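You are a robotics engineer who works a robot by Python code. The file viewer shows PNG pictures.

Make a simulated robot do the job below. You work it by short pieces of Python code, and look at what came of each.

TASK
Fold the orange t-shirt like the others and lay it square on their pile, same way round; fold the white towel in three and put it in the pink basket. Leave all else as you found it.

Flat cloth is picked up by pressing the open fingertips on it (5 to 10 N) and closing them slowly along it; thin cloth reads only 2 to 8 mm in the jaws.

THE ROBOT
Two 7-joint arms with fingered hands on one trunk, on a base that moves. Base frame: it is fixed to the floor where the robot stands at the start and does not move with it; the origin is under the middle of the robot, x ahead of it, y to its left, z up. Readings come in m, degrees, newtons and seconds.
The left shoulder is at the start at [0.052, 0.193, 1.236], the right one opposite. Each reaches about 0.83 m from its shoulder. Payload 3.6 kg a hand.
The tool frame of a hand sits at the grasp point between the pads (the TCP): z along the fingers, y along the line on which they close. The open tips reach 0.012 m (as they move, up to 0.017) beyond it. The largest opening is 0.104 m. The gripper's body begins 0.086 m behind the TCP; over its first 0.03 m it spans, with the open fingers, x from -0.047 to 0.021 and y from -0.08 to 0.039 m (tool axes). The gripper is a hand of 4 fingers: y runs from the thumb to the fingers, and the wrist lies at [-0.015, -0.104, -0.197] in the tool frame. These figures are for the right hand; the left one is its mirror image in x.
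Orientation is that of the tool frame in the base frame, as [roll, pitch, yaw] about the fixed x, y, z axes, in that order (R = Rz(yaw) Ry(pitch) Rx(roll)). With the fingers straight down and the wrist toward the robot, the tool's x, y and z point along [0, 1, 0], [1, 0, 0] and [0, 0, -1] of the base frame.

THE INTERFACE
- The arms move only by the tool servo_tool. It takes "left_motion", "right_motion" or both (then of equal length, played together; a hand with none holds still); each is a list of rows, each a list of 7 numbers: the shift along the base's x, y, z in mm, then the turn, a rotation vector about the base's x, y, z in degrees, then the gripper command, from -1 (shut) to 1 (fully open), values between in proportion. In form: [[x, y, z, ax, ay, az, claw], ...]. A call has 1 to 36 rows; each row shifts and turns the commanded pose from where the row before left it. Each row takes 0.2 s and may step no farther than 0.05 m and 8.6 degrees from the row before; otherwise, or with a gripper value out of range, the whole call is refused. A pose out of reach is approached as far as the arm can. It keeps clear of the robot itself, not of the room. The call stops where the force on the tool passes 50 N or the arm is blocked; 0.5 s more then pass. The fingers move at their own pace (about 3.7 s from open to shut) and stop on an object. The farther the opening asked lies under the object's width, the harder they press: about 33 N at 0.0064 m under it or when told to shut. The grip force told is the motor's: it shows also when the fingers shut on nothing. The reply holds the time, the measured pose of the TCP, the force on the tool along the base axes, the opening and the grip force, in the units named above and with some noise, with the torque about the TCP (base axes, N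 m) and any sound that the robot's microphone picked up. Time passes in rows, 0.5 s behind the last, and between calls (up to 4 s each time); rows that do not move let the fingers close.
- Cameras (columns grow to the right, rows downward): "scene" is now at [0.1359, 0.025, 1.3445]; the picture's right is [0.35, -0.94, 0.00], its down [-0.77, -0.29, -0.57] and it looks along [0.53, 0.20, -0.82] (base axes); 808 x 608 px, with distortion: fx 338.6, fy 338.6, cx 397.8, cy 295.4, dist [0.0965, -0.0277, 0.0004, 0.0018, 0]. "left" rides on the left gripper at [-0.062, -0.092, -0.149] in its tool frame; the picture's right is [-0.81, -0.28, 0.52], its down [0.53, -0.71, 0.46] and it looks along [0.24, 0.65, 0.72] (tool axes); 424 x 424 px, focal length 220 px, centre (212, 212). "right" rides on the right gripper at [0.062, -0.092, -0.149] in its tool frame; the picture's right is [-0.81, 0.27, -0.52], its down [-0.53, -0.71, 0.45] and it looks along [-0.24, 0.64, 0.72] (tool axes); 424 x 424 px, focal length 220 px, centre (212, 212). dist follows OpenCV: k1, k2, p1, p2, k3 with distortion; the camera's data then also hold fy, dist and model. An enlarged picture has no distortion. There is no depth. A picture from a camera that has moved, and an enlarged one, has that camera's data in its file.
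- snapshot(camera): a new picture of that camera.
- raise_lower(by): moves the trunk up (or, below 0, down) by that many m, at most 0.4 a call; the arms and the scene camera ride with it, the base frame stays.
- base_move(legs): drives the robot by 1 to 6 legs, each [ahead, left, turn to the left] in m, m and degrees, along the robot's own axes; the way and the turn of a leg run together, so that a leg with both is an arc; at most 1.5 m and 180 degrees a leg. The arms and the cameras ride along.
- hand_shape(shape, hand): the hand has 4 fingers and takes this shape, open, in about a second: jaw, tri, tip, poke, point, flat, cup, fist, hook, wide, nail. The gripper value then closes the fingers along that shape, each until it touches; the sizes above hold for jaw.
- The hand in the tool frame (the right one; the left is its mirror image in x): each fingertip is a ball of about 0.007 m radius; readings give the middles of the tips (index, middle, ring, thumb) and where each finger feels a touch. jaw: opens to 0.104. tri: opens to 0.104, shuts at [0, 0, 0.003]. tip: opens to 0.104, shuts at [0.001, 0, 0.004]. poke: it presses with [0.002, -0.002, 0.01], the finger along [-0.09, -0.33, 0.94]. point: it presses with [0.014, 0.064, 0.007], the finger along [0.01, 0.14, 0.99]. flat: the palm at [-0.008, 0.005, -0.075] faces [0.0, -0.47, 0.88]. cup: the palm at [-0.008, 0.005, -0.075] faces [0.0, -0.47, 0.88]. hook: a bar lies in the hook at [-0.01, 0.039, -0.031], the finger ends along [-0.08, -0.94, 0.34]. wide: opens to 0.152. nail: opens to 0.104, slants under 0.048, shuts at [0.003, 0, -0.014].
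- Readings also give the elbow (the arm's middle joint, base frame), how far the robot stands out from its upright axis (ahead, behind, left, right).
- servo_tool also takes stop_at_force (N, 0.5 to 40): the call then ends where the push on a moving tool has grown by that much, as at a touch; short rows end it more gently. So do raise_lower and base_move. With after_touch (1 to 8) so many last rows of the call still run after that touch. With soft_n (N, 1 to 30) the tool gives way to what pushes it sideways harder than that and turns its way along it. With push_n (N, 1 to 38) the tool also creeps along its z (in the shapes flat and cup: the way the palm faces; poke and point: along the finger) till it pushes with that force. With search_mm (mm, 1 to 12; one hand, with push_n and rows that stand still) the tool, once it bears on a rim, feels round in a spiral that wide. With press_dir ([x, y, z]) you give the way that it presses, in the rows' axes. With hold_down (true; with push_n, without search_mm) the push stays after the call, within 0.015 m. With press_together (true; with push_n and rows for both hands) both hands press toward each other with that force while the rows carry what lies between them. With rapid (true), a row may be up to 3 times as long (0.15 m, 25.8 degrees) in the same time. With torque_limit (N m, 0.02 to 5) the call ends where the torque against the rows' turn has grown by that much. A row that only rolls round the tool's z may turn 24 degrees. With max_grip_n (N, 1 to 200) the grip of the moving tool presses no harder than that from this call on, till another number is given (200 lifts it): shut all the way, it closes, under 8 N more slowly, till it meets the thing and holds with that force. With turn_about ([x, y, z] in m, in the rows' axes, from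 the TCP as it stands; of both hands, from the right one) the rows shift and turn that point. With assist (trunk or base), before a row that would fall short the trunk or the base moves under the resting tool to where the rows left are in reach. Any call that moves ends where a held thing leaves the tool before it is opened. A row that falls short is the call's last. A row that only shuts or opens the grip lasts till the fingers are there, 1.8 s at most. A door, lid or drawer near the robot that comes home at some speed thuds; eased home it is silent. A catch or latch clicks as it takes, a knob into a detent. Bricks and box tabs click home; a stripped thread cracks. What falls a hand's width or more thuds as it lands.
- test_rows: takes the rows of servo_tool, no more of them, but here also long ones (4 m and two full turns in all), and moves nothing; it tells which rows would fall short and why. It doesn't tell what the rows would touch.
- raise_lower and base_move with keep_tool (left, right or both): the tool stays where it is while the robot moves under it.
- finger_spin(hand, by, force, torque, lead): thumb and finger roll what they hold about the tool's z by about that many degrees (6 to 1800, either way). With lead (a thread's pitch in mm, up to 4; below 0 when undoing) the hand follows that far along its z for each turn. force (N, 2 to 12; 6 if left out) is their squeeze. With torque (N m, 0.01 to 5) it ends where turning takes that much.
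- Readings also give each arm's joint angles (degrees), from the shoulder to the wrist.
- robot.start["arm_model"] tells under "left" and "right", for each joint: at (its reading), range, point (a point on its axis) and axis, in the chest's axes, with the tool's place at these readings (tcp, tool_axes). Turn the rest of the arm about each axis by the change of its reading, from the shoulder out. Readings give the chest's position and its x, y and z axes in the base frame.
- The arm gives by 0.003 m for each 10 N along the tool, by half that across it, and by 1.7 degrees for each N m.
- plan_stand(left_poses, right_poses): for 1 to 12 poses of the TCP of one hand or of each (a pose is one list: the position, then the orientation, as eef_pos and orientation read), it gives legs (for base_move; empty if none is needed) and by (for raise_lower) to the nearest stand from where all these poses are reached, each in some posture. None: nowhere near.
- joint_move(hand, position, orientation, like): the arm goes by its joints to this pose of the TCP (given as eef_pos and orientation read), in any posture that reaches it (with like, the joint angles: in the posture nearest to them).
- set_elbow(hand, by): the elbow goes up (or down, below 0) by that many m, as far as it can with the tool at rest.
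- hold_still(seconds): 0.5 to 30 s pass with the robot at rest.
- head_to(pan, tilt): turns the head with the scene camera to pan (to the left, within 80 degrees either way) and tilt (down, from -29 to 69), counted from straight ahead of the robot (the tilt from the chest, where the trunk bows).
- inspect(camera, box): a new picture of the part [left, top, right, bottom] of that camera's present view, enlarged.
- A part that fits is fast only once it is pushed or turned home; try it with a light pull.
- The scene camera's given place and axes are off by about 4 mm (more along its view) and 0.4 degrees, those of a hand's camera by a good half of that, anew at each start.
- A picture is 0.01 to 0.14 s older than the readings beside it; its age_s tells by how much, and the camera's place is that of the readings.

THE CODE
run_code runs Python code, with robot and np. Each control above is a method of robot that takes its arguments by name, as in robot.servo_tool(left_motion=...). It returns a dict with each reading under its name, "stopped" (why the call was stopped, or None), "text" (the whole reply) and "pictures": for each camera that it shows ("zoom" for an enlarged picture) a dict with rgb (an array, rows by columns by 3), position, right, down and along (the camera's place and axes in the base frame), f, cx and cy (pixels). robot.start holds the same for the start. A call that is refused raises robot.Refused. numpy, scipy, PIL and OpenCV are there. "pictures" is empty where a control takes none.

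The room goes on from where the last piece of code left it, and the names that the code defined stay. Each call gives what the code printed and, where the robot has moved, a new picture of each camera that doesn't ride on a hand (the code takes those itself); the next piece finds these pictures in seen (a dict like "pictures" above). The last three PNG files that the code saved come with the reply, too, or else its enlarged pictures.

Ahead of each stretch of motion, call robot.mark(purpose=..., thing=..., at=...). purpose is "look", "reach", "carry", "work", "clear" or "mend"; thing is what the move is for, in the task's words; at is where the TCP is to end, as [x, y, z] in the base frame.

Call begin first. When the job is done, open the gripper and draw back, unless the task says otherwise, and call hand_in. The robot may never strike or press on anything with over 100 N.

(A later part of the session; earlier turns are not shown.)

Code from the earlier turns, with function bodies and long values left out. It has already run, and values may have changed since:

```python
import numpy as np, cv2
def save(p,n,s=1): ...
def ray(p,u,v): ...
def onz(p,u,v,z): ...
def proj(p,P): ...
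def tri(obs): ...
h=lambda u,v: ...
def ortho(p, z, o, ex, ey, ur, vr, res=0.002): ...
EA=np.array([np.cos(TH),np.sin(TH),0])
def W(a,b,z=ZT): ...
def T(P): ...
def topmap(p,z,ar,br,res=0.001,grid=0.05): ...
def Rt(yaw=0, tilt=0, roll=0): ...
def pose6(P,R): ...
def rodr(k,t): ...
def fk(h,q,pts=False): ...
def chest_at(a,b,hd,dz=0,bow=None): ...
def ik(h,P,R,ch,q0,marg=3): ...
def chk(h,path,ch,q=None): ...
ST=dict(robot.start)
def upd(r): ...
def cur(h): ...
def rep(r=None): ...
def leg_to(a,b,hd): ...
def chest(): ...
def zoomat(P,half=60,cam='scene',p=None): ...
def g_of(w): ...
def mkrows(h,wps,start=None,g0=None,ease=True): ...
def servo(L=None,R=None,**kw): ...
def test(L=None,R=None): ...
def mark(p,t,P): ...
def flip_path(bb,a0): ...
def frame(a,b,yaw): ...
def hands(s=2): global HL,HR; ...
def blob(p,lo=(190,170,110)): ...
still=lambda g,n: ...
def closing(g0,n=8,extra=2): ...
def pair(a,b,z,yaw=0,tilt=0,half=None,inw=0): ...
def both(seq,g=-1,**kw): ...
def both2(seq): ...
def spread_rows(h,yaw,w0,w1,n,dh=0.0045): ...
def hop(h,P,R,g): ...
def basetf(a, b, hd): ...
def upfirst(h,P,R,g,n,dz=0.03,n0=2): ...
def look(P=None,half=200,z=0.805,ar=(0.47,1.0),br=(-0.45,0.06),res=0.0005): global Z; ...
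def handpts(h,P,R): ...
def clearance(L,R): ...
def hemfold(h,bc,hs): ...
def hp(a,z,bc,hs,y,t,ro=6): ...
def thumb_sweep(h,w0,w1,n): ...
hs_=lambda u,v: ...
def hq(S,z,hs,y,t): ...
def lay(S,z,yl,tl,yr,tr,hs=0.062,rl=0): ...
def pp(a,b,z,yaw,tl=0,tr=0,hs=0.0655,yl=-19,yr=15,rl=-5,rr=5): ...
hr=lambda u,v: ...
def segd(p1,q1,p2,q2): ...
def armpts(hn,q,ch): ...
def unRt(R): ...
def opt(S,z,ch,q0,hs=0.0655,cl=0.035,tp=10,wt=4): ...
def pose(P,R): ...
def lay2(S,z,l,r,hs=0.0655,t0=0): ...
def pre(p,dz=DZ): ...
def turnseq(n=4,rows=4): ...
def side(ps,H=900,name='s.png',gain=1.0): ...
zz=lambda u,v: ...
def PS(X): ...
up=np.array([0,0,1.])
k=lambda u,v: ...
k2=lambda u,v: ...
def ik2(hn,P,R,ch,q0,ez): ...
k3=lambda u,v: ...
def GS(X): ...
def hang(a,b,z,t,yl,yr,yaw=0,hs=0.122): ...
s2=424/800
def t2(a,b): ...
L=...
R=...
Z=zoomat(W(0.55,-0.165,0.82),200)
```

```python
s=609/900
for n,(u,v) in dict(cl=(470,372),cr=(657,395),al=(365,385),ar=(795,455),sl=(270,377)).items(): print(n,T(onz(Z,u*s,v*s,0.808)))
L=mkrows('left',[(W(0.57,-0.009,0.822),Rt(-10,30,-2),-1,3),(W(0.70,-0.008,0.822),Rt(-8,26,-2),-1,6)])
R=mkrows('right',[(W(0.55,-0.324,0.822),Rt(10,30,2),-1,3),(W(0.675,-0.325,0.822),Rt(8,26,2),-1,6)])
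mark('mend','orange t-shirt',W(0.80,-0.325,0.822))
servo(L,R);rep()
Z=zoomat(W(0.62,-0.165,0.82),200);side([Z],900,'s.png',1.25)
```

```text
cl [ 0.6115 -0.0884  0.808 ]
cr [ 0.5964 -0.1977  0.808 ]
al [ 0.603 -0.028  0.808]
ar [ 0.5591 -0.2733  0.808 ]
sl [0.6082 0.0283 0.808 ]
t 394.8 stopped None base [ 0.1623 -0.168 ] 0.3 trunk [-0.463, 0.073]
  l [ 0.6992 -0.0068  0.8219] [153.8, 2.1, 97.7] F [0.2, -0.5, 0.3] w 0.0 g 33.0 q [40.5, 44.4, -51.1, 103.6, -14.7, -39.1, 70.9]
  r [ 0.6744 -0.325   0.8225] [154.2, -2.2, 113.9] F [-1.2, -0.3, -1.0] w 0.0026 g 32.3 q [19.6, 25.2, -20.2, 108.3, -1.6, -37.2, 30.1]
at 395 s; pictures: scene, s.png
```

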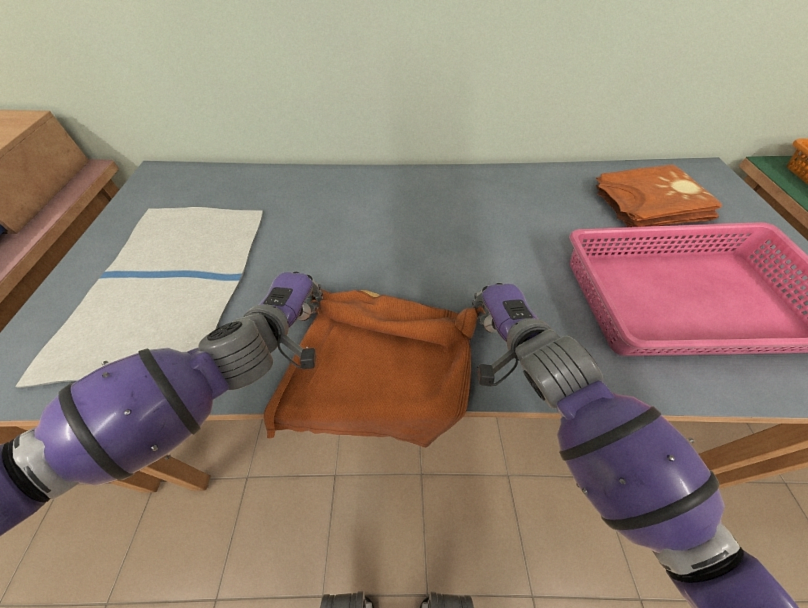

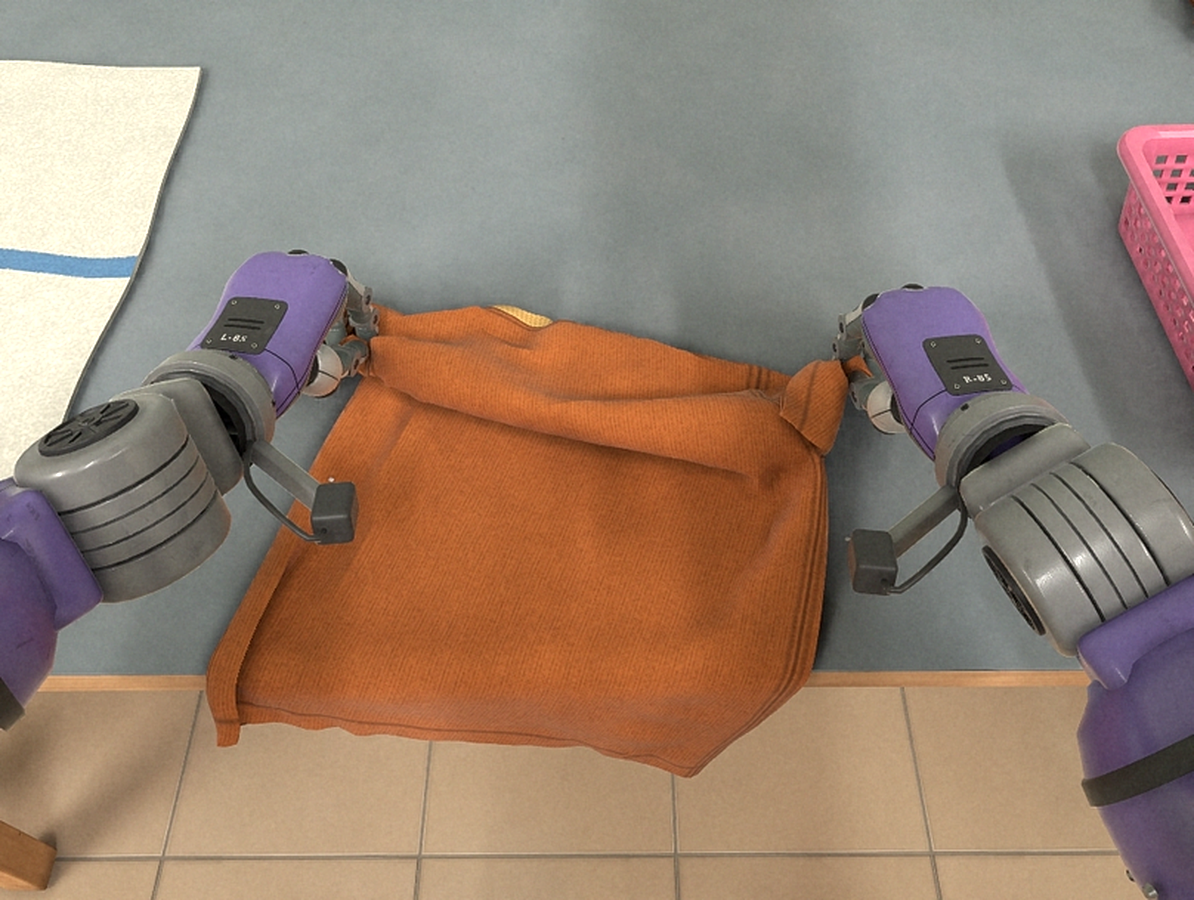

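```python
L=mkrows('left',[(W(0.72,0.0,0.885),Rt(-8,28,-2),-1,2),(W(0.765,0.012,0.96),Rt(-8,30,-2),-1,3),(W(0.765,0.012,0.94),Rt(-8,30,-2),-1,2),(W(0.71,0.0,0.885),Rt(-8,30,-2),-1,3),(W(0.65,-0.015,0.825),Rt(-8,28,-2),-1,4)])
R=mkrows('right',[(W(0.705,-0.316,0.88),Rt(8,28,2),-1,2),(W(0.765,-0.303,0.945),Rt(8,30,2),-1,3),(W(0.765,-0.303,0.925),Rt(8,30,2),-1,2),(W(0.705,-0.316,0.875),Rt(8,30,2),-1,3),(W(0.64,-0.332,0.825),Rt(8,28,2),-1,4)])
mark('mend','orange t-shirt',W(0.64,-0.332,0.825))
servo(L,R);rep()
hands()
Z=zoomat(W(0.60,-0.165,0.82),200);side([Z],900,'s.png',1.25)
```

```text
t 398.0 stopped None base [ 0.1622 -0.168 ] 0.3 trunk [-0.463, 0.073]
  l [ 0.6498 -0.016   0.8249] [152.1, 1.9, 98.1] F [0.5, 0.0, 0.2] w 0.0 g 32.9 q [31.8, 46.5, -49.7, 112.8, -24.3, -43.7, 75.9]
  r [ 0.6408 -0.3323  0.8246] [151.6, -1.9, 114.1] F [-0.7, 0.0, -1.1] w 0.0026 g 33.1 q [11.4, 26.0, -17.2, 113.8, -5.7, -33.3, 31.7]
at 399 s; pictures: scene, hands.png, s.png
```

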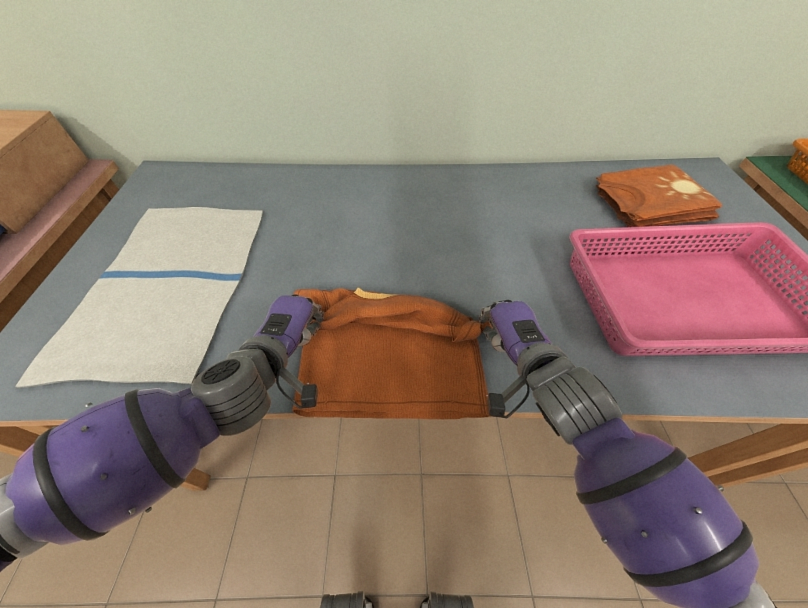

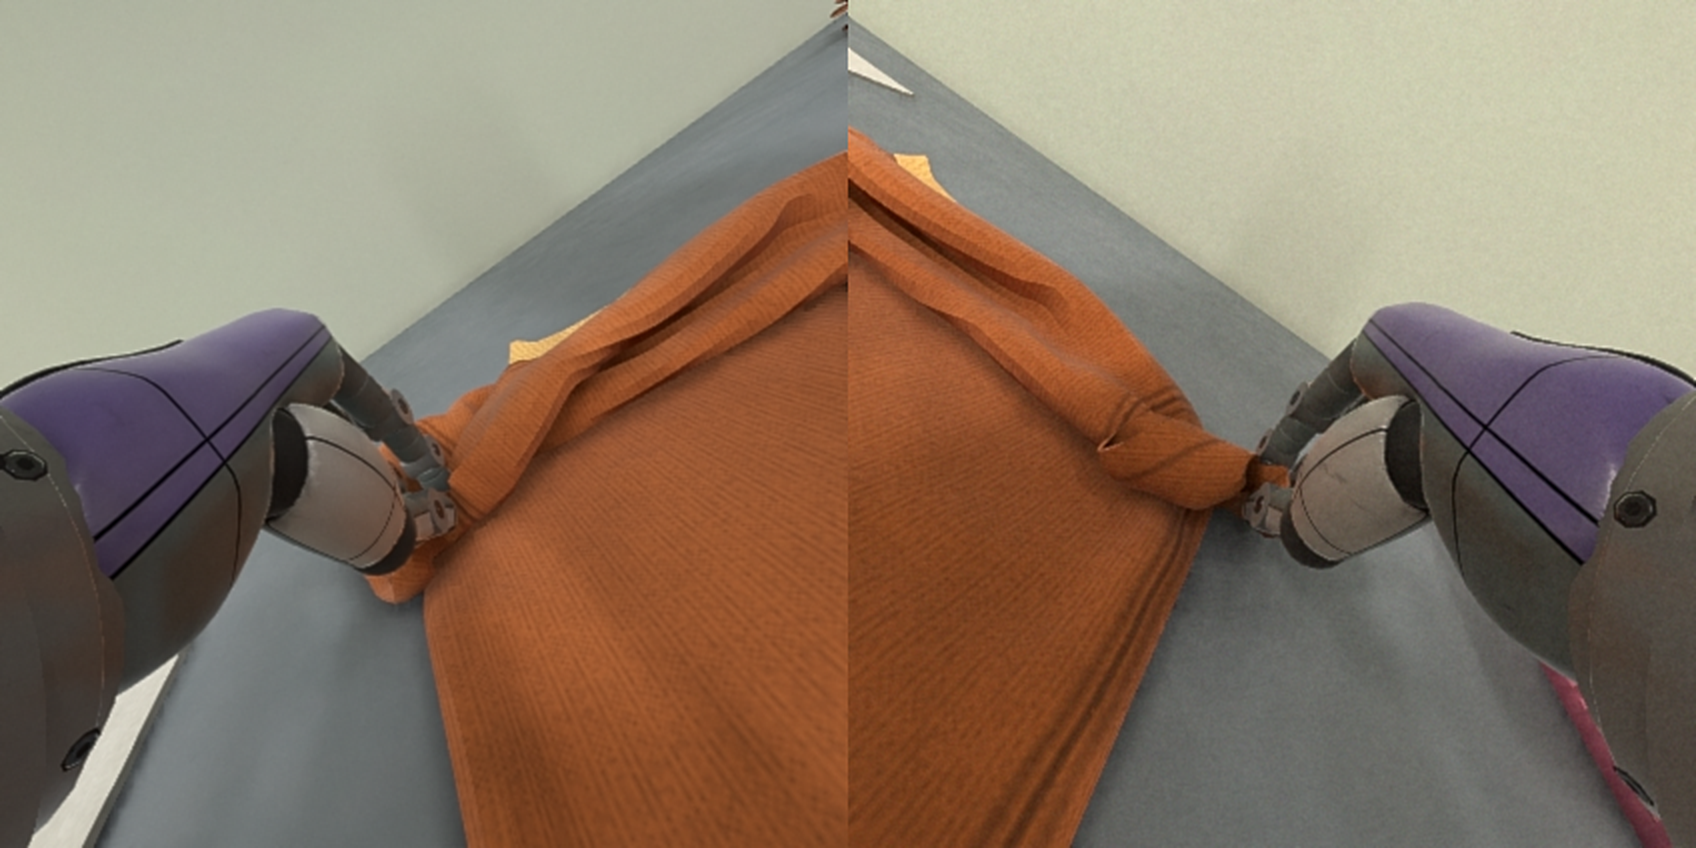

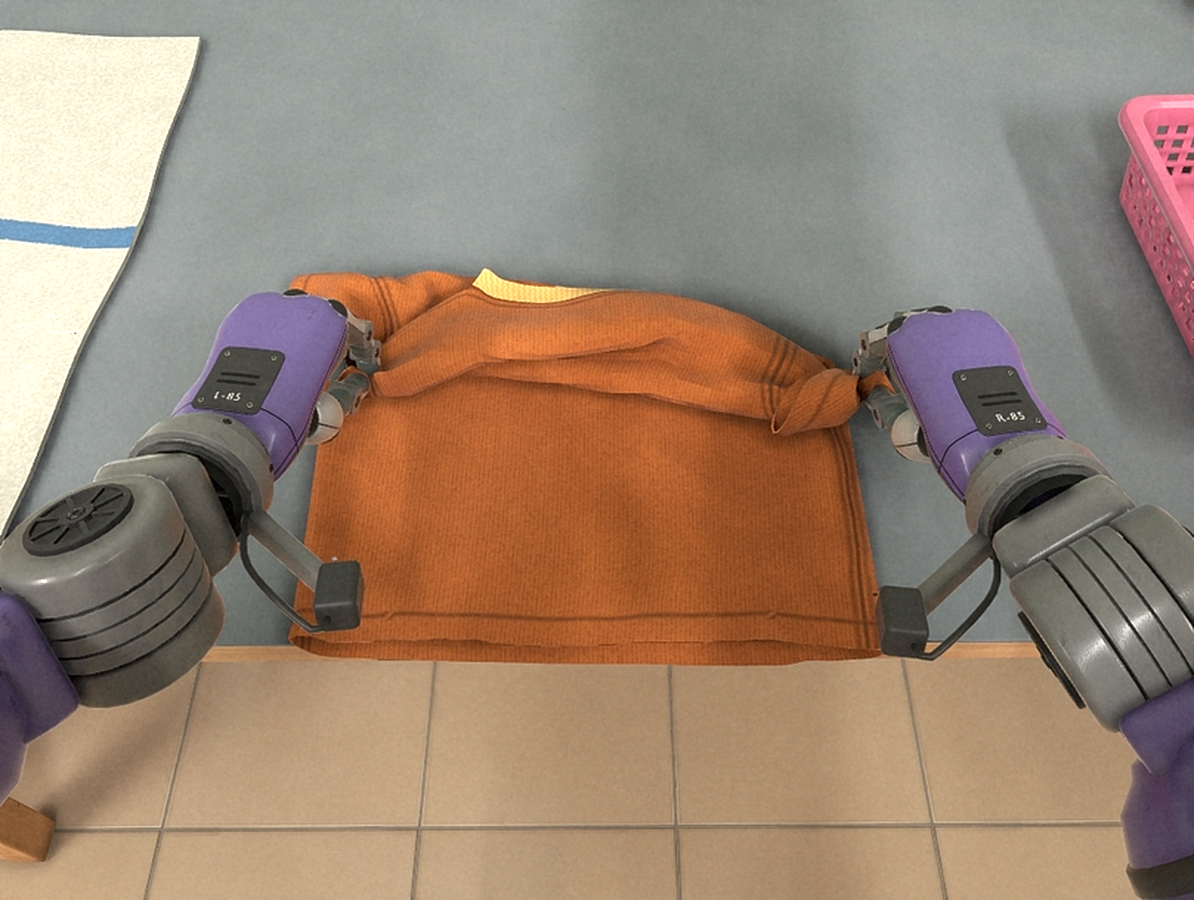

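```python
Z=zoomat(W(0.70,-0.12,0.82),85)
ZL=robot.inspect(camera='left',box=[190,90,424,300])['pictures']['zoom']
ZR=robot.inspect(camera='right',box=[0,50,220,270])['pictures']['zoom']
side([Z],900,'s.png',1.25);side([ZL,ZR],848,'h2.png',1.4)
```

```text
at 399 s; pictures: s.png, h2.png
```

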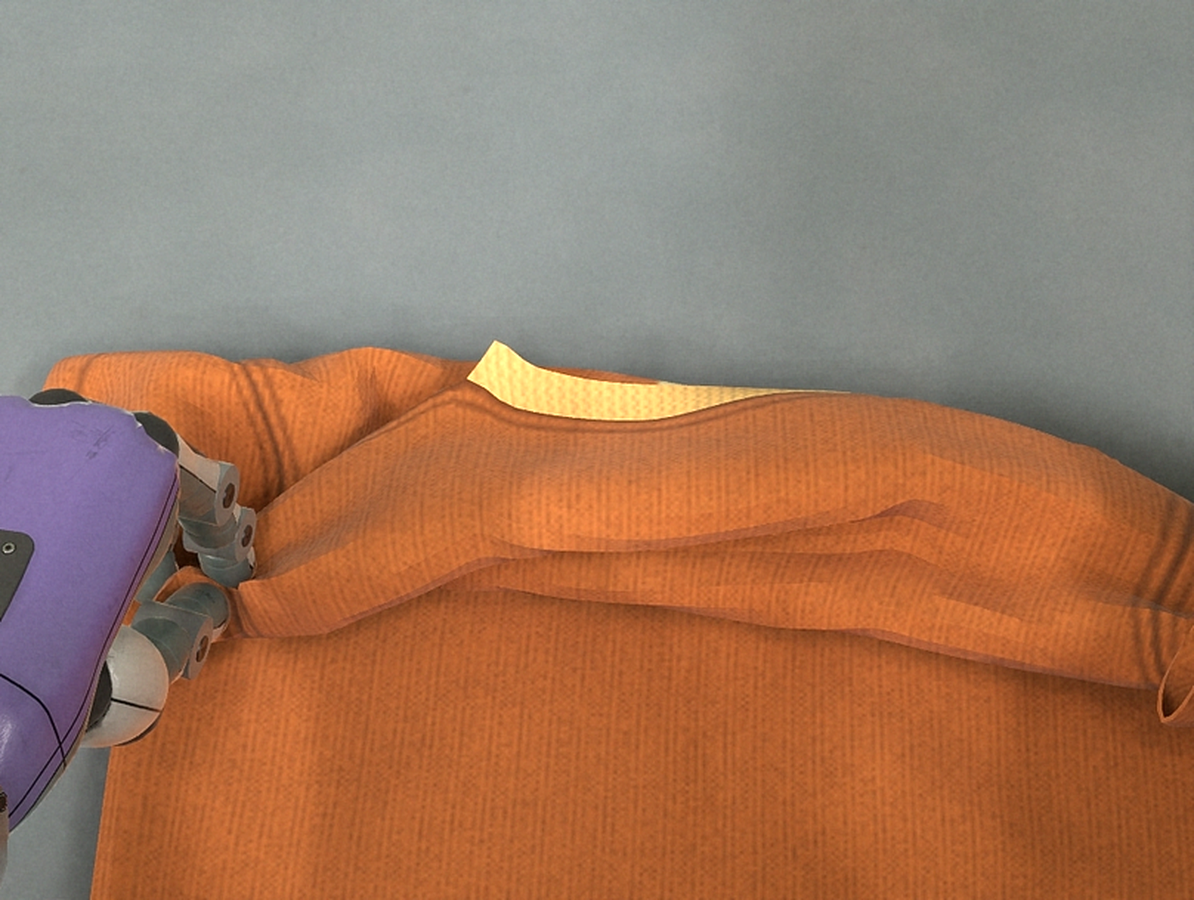

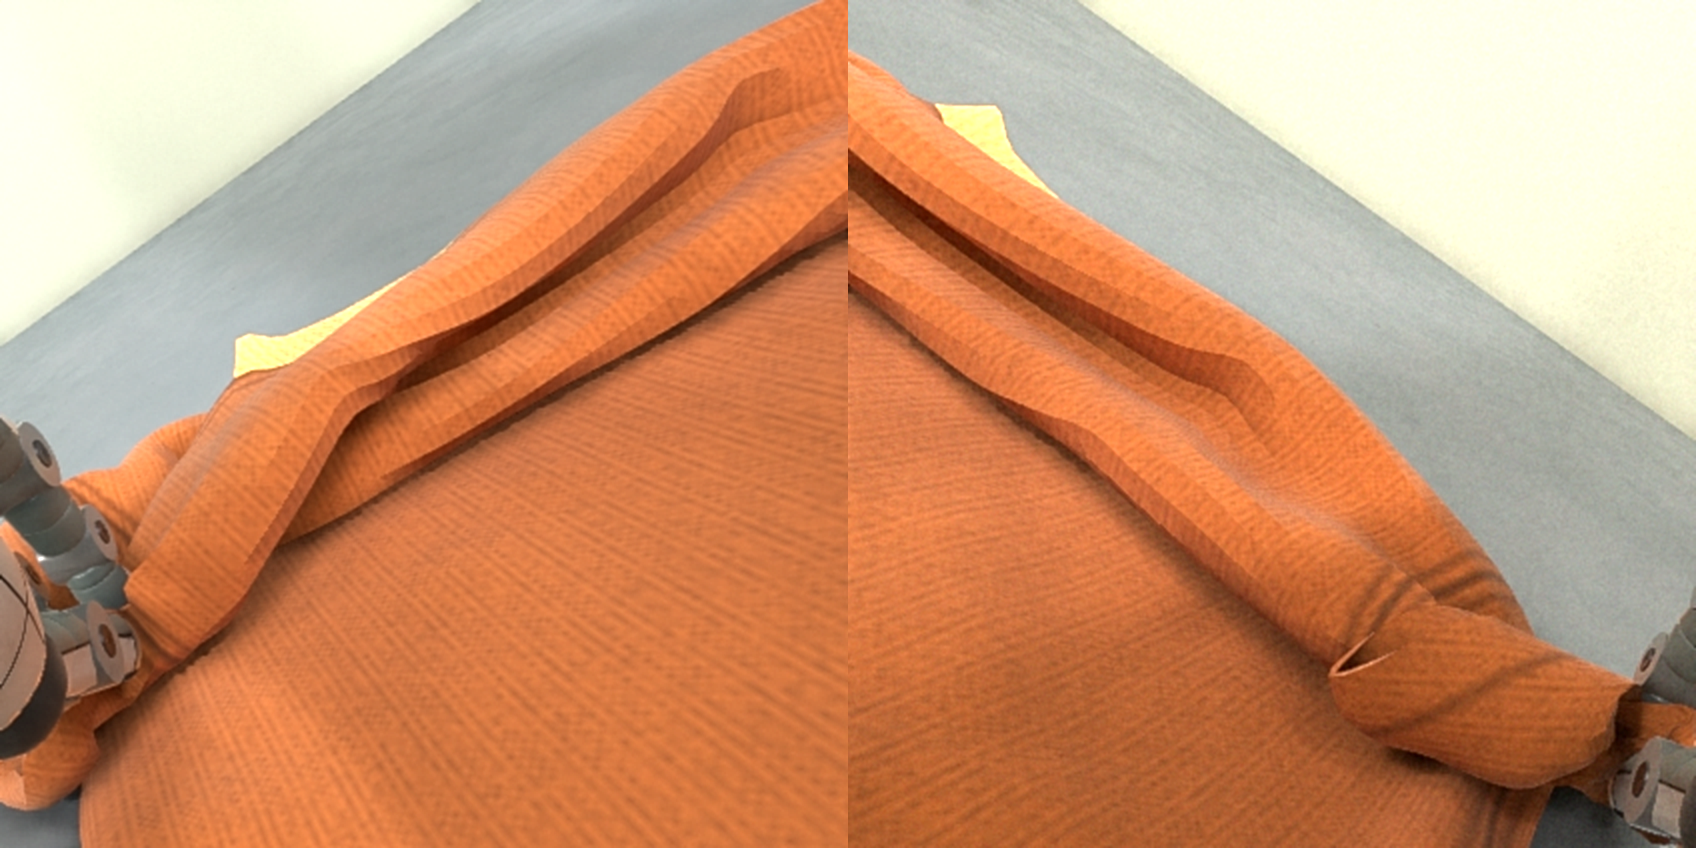

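```python
s=609/900
def t3(z=None,l=None,r=None):
    o=[]
    if z: o.append((Z,z[0]*s,z[1]*s))
    if l: o.append((ZL,l[0]/2,l[1]/2))
    if r: o.append((ZR,(r[0]-848)/2,r[1]/2))
    X,res=tri(o);return T(X).round(3),res
print('tip',t3((496,341),(240,336),(997,106)))
print('band base',t3((468,379),(234,376),(937,105)))
print('pleat end',t3((915,505),(770,72),(1240,362)))
print('arm seam R',t3((1140,585),None,(1390,585)))
print('cuff',t3((1163,722),None,(1335,675)))
print('left turn',t3((372,349),(195,415)))
for px in [(850,392),(950,405),(1050,435),(1150,478)]: print(px,T(onz(Z,px[0]*s,px[1]*s,0.83)).round(3))
```

```text
tip (array([ 0.723, -0.092,  0.841]), [0.0005, 0.0003, 0.0004])
band base (array([ 0.715, -0.084,  0.835]), [0.0006, 0.0003, 0.0004])
pleat end (array([ 0.666, -0.205,  0.842]), [0.0016, 0.0015, 0.0005])
arm seam R (array([ 0.653, -0.262,  0.824]), [0.0024, 0.0024])
cuff (array([ 0.616, -0.267,  0.821]), [0.0004, 0.0004])
left turn (array([ 0.727, -0.062,  0.83 ]), [0.0067, 0.0067])
(850, 392) [ 0.715 -0.189  0.83 ]
(950, 405) [ 0.71  -0.216  0.83 ]
(1050, 435) [ 0.7   -0.243  0.83 ]
(1150, 478) [ 0.685 -0.269  0.83 ]
at 399 s; pictures: none, as the robot has not moved
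```

```python
L=mkrows('left',[(W(0.645,-0.016,0.835),Rt(-8,28,-2),-1,2),(W(0.635,-0.016,0.828),Rt(-8,26,-2),-1,3)])
R=mkrows('right',[(W(0.62,-0.33,0.85),Rt(6,28,2),-1,2),(W(0.58,-0.327,0.83),Rt(4,26,2),-1,3)])
mark('mend','orange t-shirt',W(0.58,-0.327,0.83))
servo(L,R);rep()
Z=zoomat(W(0.66,-0.165,0.82),110)
ZL=robot.inspect(camera='left',box=[190,90,424,300])['pictures']['zoom']
ZR=robot.inspect(camera='right',box=[0,50,220,270])['pictures']['zoom']
side([Z],900,'s.png',1.25);side([ZL,ZR],848,'h2.png',1.2)
```

```text
t 400.0 stopped None base [ 0.1623 -0.168 ] 0.3 trunk [-0.463, 0.073]
  l [ 0.6353 -0.0152  0.8284] [153.9, 1.6, 98.2] F [0.7, -0.6, 0.2] w 0.0 g 33.2 q [31.1, 48.2, -50.0, 116.2, -21.8, -46.4, 74.3]
  r [ 0.5799 -0.3271  0.8295] [154.1, -1.8, 109.7] F [-0.8, 0.3, -1.2] w 0.0026 g 33.7 q [-0.1, 21.4, -14.5, 124.7, -13.5, -39.0, 32.8]
at 401 s; pictures: scene, s.png, h2.png
```

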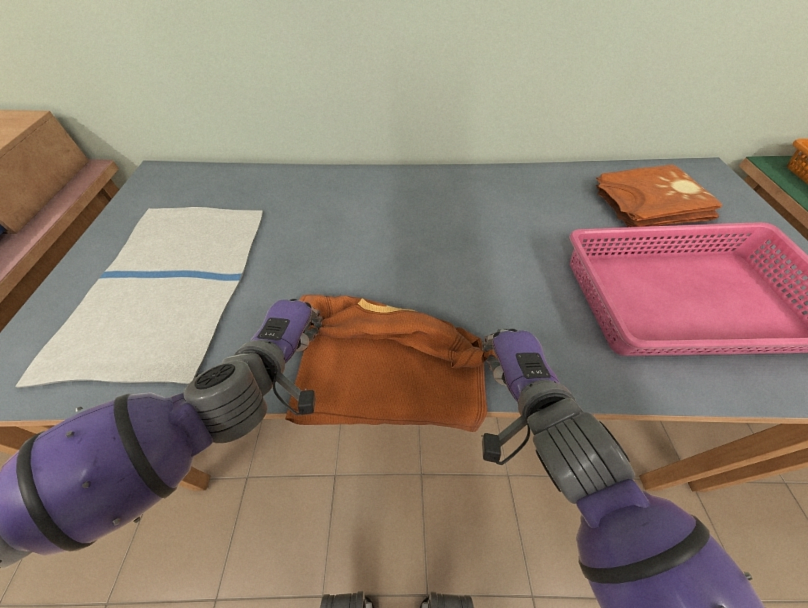

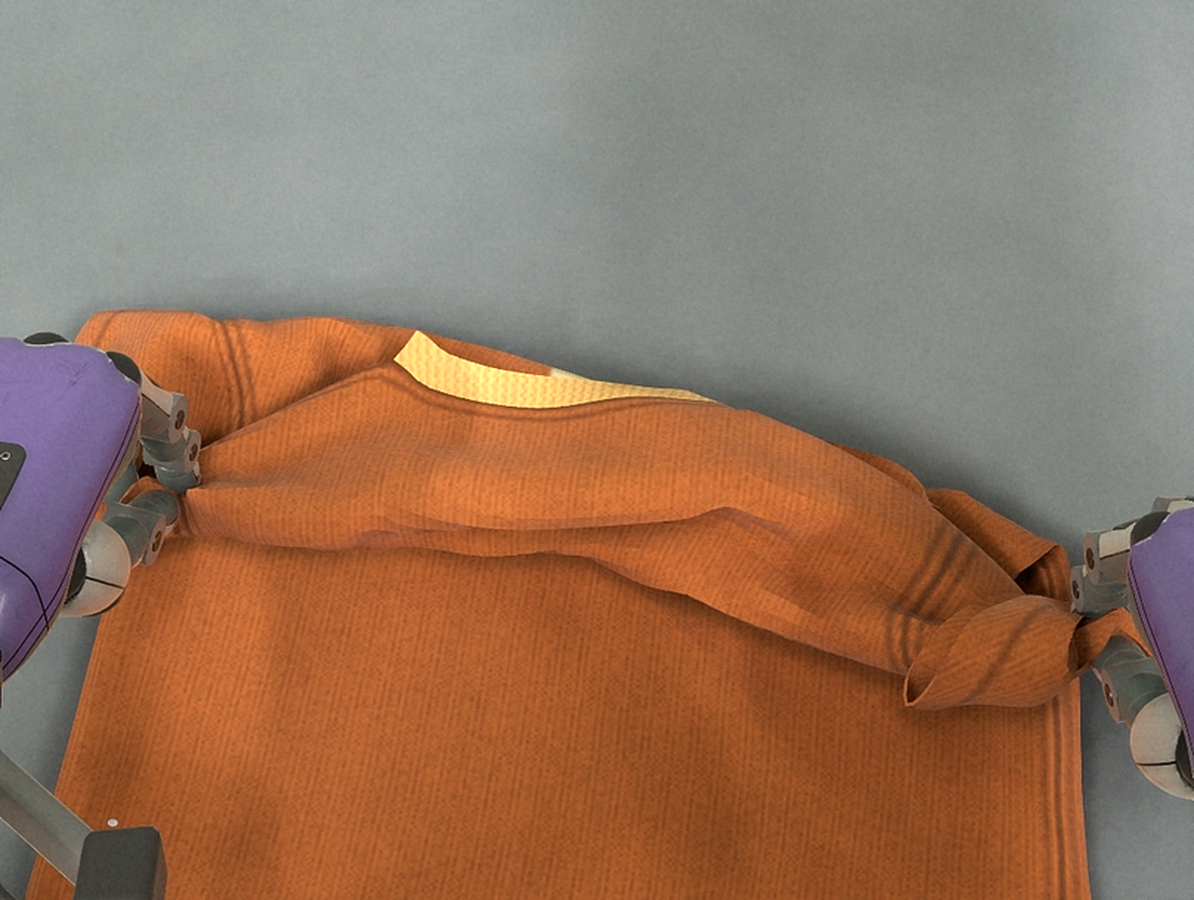

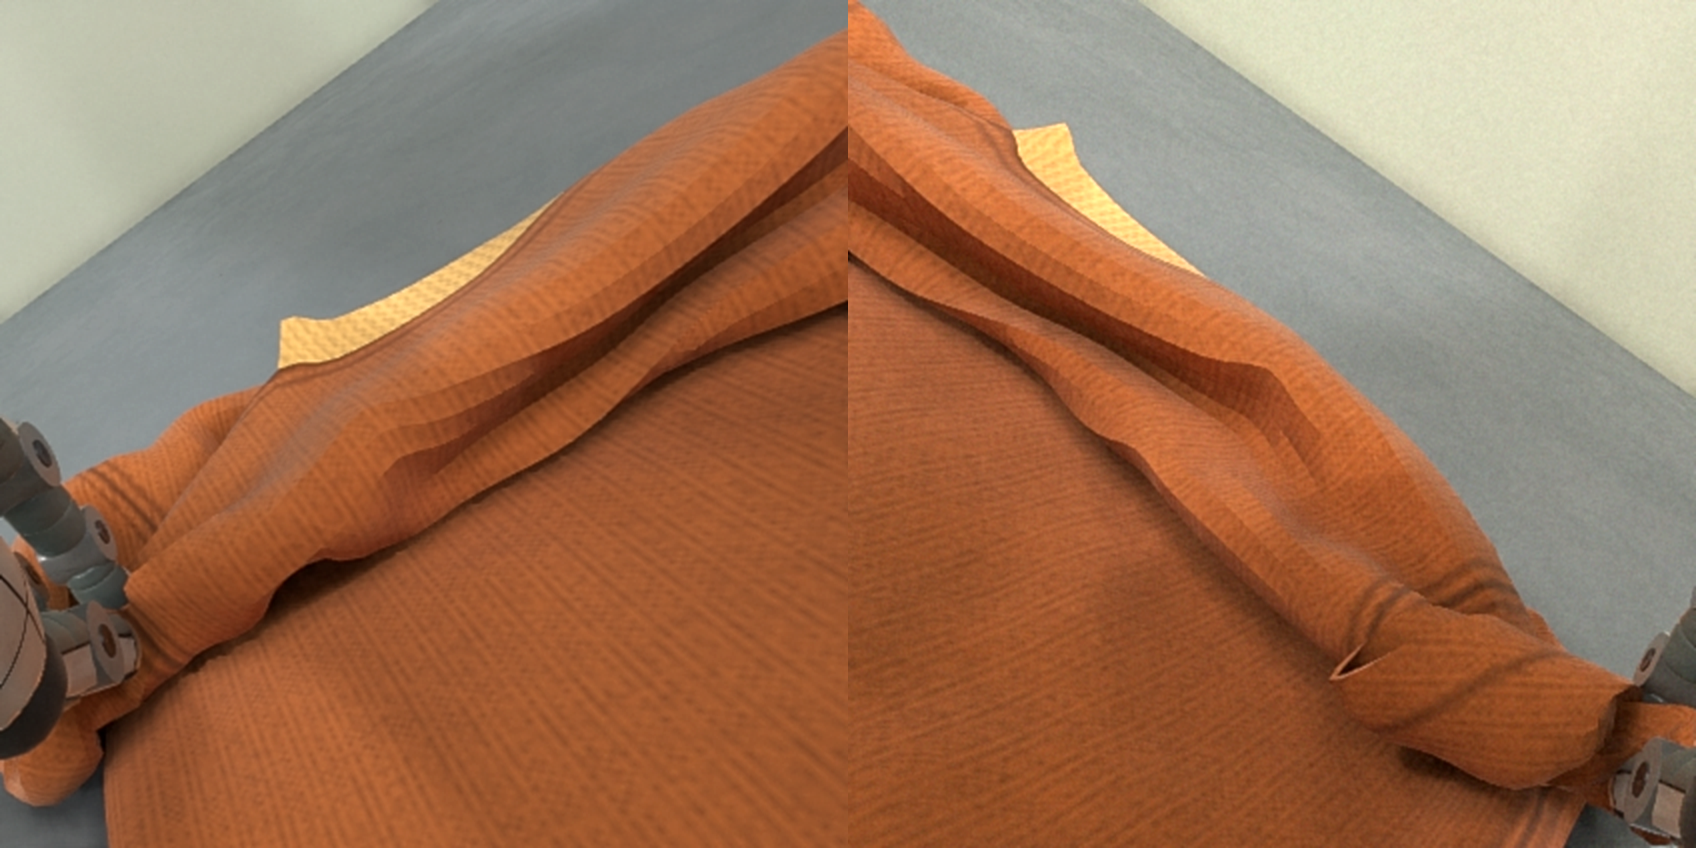

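```python
g=g_of(0.04)
mark('mend','orange t-shirt',W(0.70,-0.225,0.89))
servo(None,still(g,1))
R=mkrows('right',[(W(0.585,-0.345,0.865),Rt(4,22,2),g,2),(W(0.66,-0.29,0.905),Rt(-5,10,4),g,3),(W(0.715,-0.235,0.895),Rt(-14,0,6),g,4)])
print(clearance(still(-1,len(R)),R))
servo(None,R);rep()
Z=zoomat(W(0.66,-0.165,0.82),110)
ZR=robot.inspect(camera='right',box=[20,160,280,420])['pictures']['zoom']
side([Z,ZR],800,'s.png',1.25)
```

```text
[0.197 0.206 0.197 0.18  0.175 0.175 0.179 0.172 0.168]
t 404.5 stopped None base [ 0.1622 -0.168 ] 0.3 trunk [-0.463, 0.073]
  l [ 0.6358 -0.0153  0.828 ] [153.9, 1.6, 98.2] F [0.1, -0.1, 0.3] w 0.0 g 32.9 q [31.1, 48.1, -50.0, 116.1, -21.8, -46.3, 74.3]
  r [ 0.715  -0.2337  0.8951] [179.9, -6.2, 92.0] F [-0.3, -0.8, 0.1] w 0.041 g 0.1 q [51.1, 10.5, -33.2, 99.8, 1.6, -89.5, 49.0]
at 405 s; pictures: scene, s.png
```

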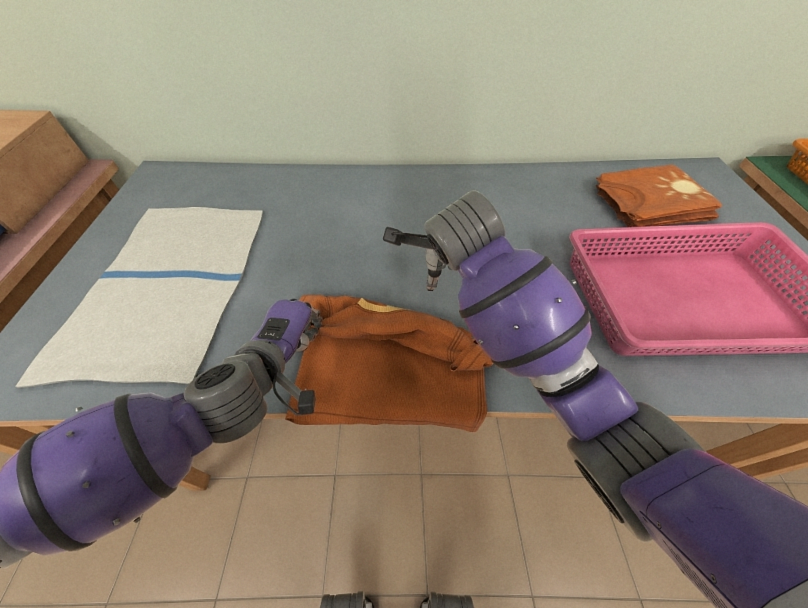

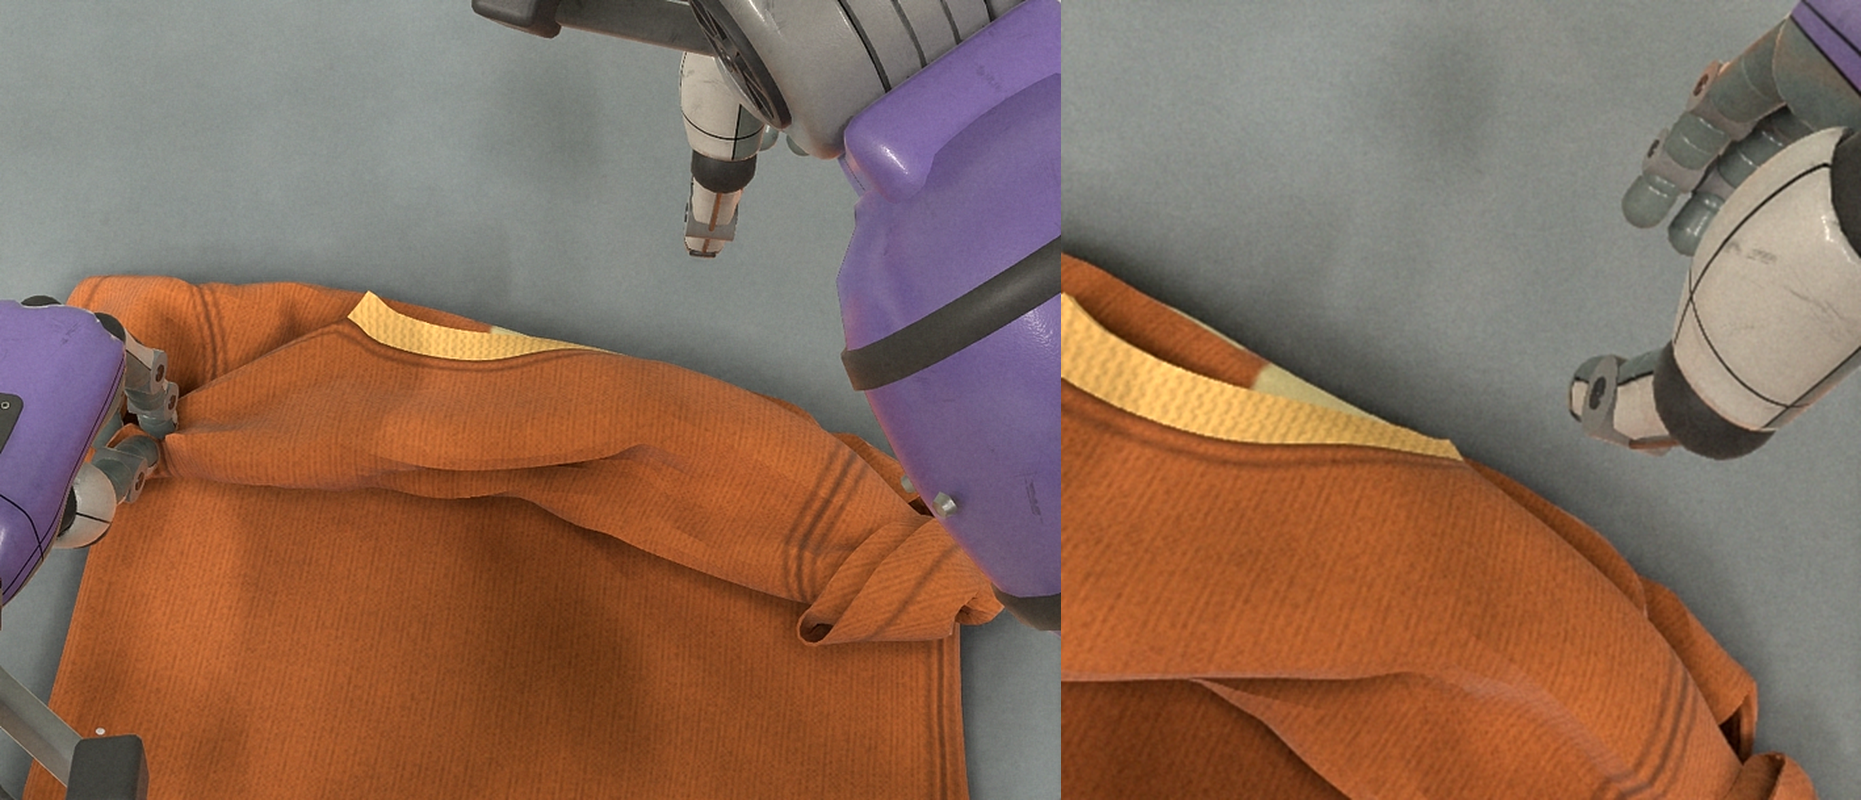

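```python
print('band base',t2((622,352),(1465,460)))
print('tip',t2((600,344),(1450,440)))
print('armhole top',t2((846,452),(1672,665)))
print('arm seam mid',t2((800,545),(1640,790)))
print('print edge',t2((493,328),(1262,360)))
print('left tip',t2((369,291),(1063,293)))
print('pleat',t2((640,445),(1415,675)))
print('turn r',t2((835,433),(1645,578)))
for px in [(1500,487),(1550,527),(1600,575),(1640,622)]: print(px,[T(onz(ZR,(px[0]-1061)*s2,px[1]*s2,z)).round(3)[:2] for z in(0.825,0.835)])
for px in [(1500,472),(1550,500),(1600,540)]: print('turn',px,[T(onz(ZR,(px[0]-1061)*s2,px[1]*s2,z)).round(3)[:2] for z in(0.815,)])
```

```text
band base (array([ 0.677, -0.203,  0.834]), [0.0046, 0.0046])
tip (array([ 0.681, -0.196,  0.833]), [0.0061, 0.0061])
armhole top (array([ 0.633, -0.28 ,  0.829]), [0.0, 0.0])
arm seam mid (array([ 0.603, -0.267,  0.821]), [0.0075, 0.0075])
print edge (array([ 0.7  , -0.146,  0.816]), [0.0019, 0.0019])
left tip (array([ 0.7  , -0.099,  0.841]), [0.0015, 0.0015])
pleat (array([ 0.628, -0.204,  0.842]), [0.0007, 0.0007])
turn r (array([ 0.656, -0.281,  0.805]), [0.0006, 0.0006])
(1500, 487) [array([ 0.674, -0.221]), array([ 0.672, -0.219])]
(1550, 527) [array([ 0.665, -0.238]), array([ 0.664, -0.235])]
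(1600, 575) [array([ 0.654, -0.256]), array([ 0.653, -0.252])]
(1640, 622) [array([ 0.643, -0.27 ]), array([ 0.643, -0.266])]
turn (1500, 472) [array([ 0.68 , -0.222])]
turn (1550, 500) [array([ 0.674, -0.24 ])]
turn (1600, 540) [array([ 0.664, -0.259])]
at 405 s; pictures: none, as the robot has not moved
```

```python
g=g_of(0.036)
PR,RR=W(0.652,-0.236,0.835),Rt(-22,-2,3)
R=mkrows('right',[(PR+up*0.025+EA*0.008,RR,g,3),(PR,RR,g,3)])
mark('mend','orange t-shirt',PR)
servo(None,R);rep()
Z=zoomat(W(0.66,-0.2,0.82),80)
ZR=robot.inspect(camera='right',box=[110,170,290,350])['pictures']['zoom']
side([Z,ZR],800,'s.png',1.25)
```

```text
t 406.2 stopped None base [ 0.1622 -0.168 ] 0.3 trunk [-0.463, 0.073]
  l [ 0.6359 -0.0152  0.828 ] [153.9, 1.6, 98.2] F [0.4, -0.2, 0.2] w 0.0 g 32.7 q [31.2, 48.1, -50.0, 116.1, -21.7, -46.3, 74.2]
  r [ 0.6523 -0.2372  0.8346] [-177.8, -3.0, 84.1] F [-0.1, -0.6, 0.4] w 0.0356 g 0.1 q [42.6, 12.9, -39.8, 104.3, -5.8, -92.9, 61.1]
at 407 s; pictures: scene, s.png
```

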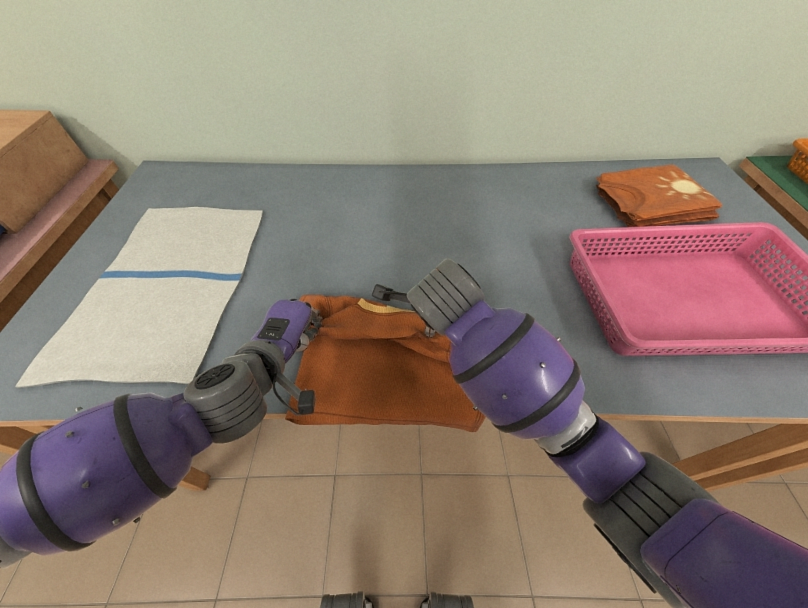

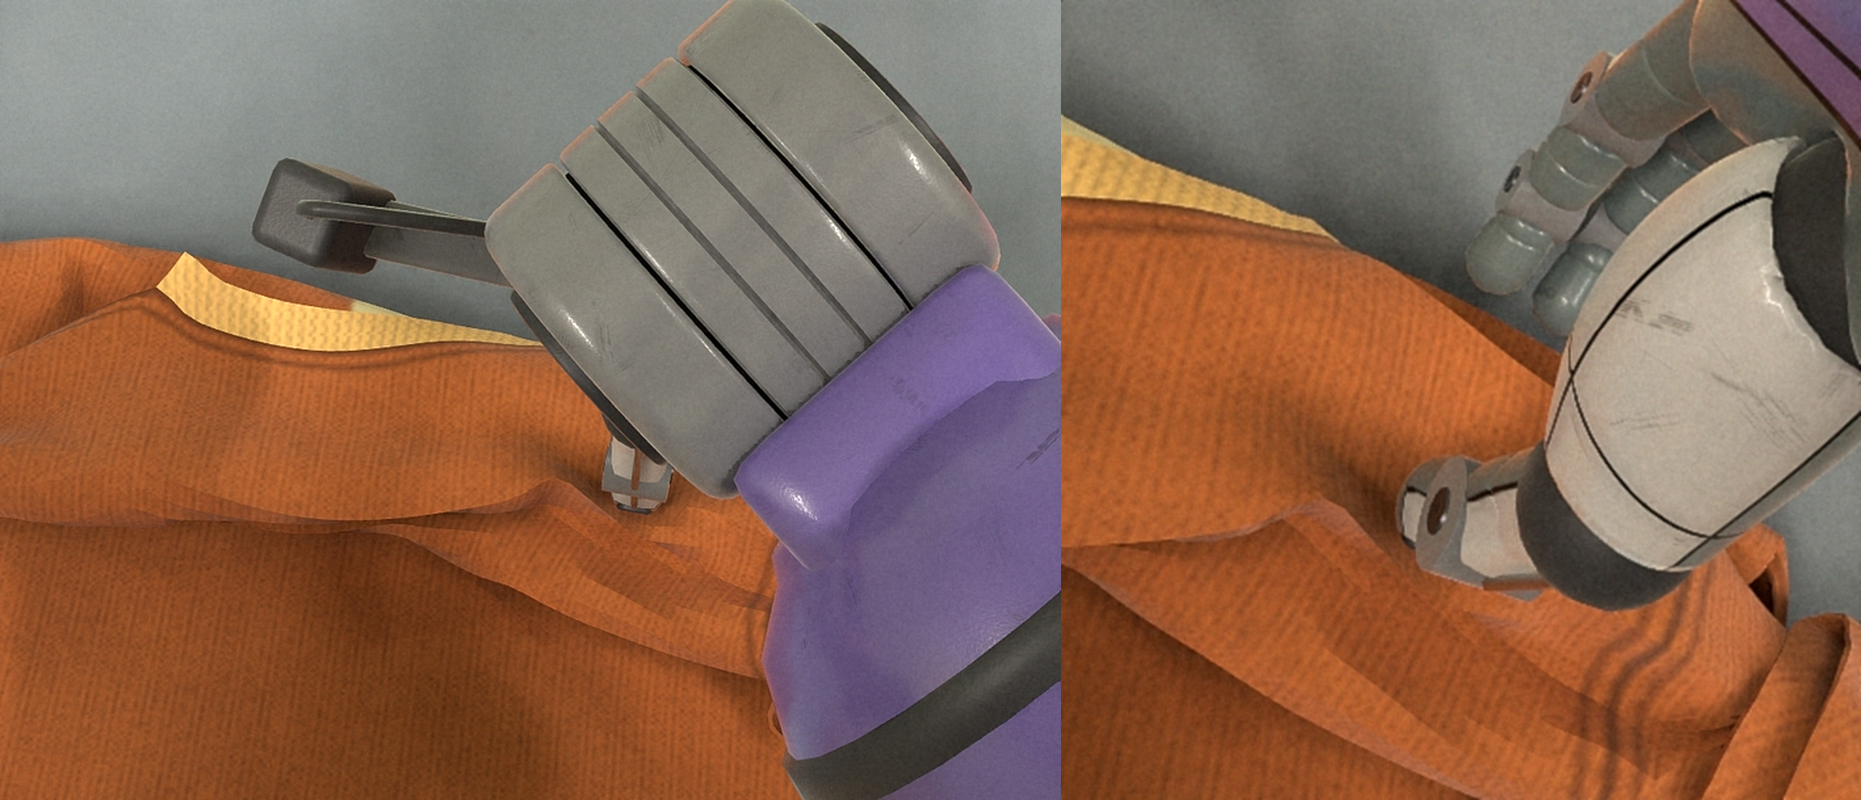

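```python
c=closing(g,7,2)
d=(-0.004*(RR@np.array([0,1,0]))-0.003*up)*1000
for i in range(2): c[i][:3]=list(map(float,d/2))
servo(None,c);rep()
ZR=robot.inspect(camera='right',box=[110,170,290,350])['pictures']['zoom']
if ST['right_width']>0.0015:
    L=mkrows('left',[(W(0.665,-0.018,0.865),Rt(-6,26,-2),-1,5)])
    R=mkrows('right',[(W(0.675,-0.24,0.885),Rt(-12,12,3),-1,5)])
    servo(L,R);rep()
Z=zoomat(W(0.66,-0.165,0.84),120)
side([Z,ZR],800,'s.png',1.25);hands()
```

```text
t 409.0 stopped None base [ 0.1623 -0.168 ] 0.3 trunk [-0.463, 0.073]
  l [ 0.6358 -0.0153  0.828 ] [153.9, 1.6, 98.2] F [0.5, -0.3, 0.2] w 0.0 g 33.5 q [31.2, 48.1, -50.0, 116.1, -21.7, -46.3, 74.2]
  r [ 0.6485 -0.2355  0.8323] [-177.8, -3.1, 84.1] F [-0.3, -0.6, 0.6] w 0.0022 g 32.9 q [42.0, 12.9, -40.1, 104.7, -6.3, -92.9, 61.5]
t 411.3 stopped None base [ 0.1622 -0.168 ] 0.3 trunk [-0.463, 0.073]
  l [ 0.6649 -0.0177  0.8646] [154.3, 2.0, 99.4] F [0.4, -0.4, 0.2] w 0.0 g 33.0 q [38.8, 48.0, -50.8, 117.4, -12.7, -51.0, 70.0]
  r [ 0.675  -0.2399  0.8858] [168.1, -3.0, 93.7] F [-0.8, 0.1, -0.7] w 0.0 g 33.0 q [43.9, 18.4, -43.7, 112.1, -10.6, -86.3, 58.1]
at 413 s; pictures: scene, s.png, hands.png
```

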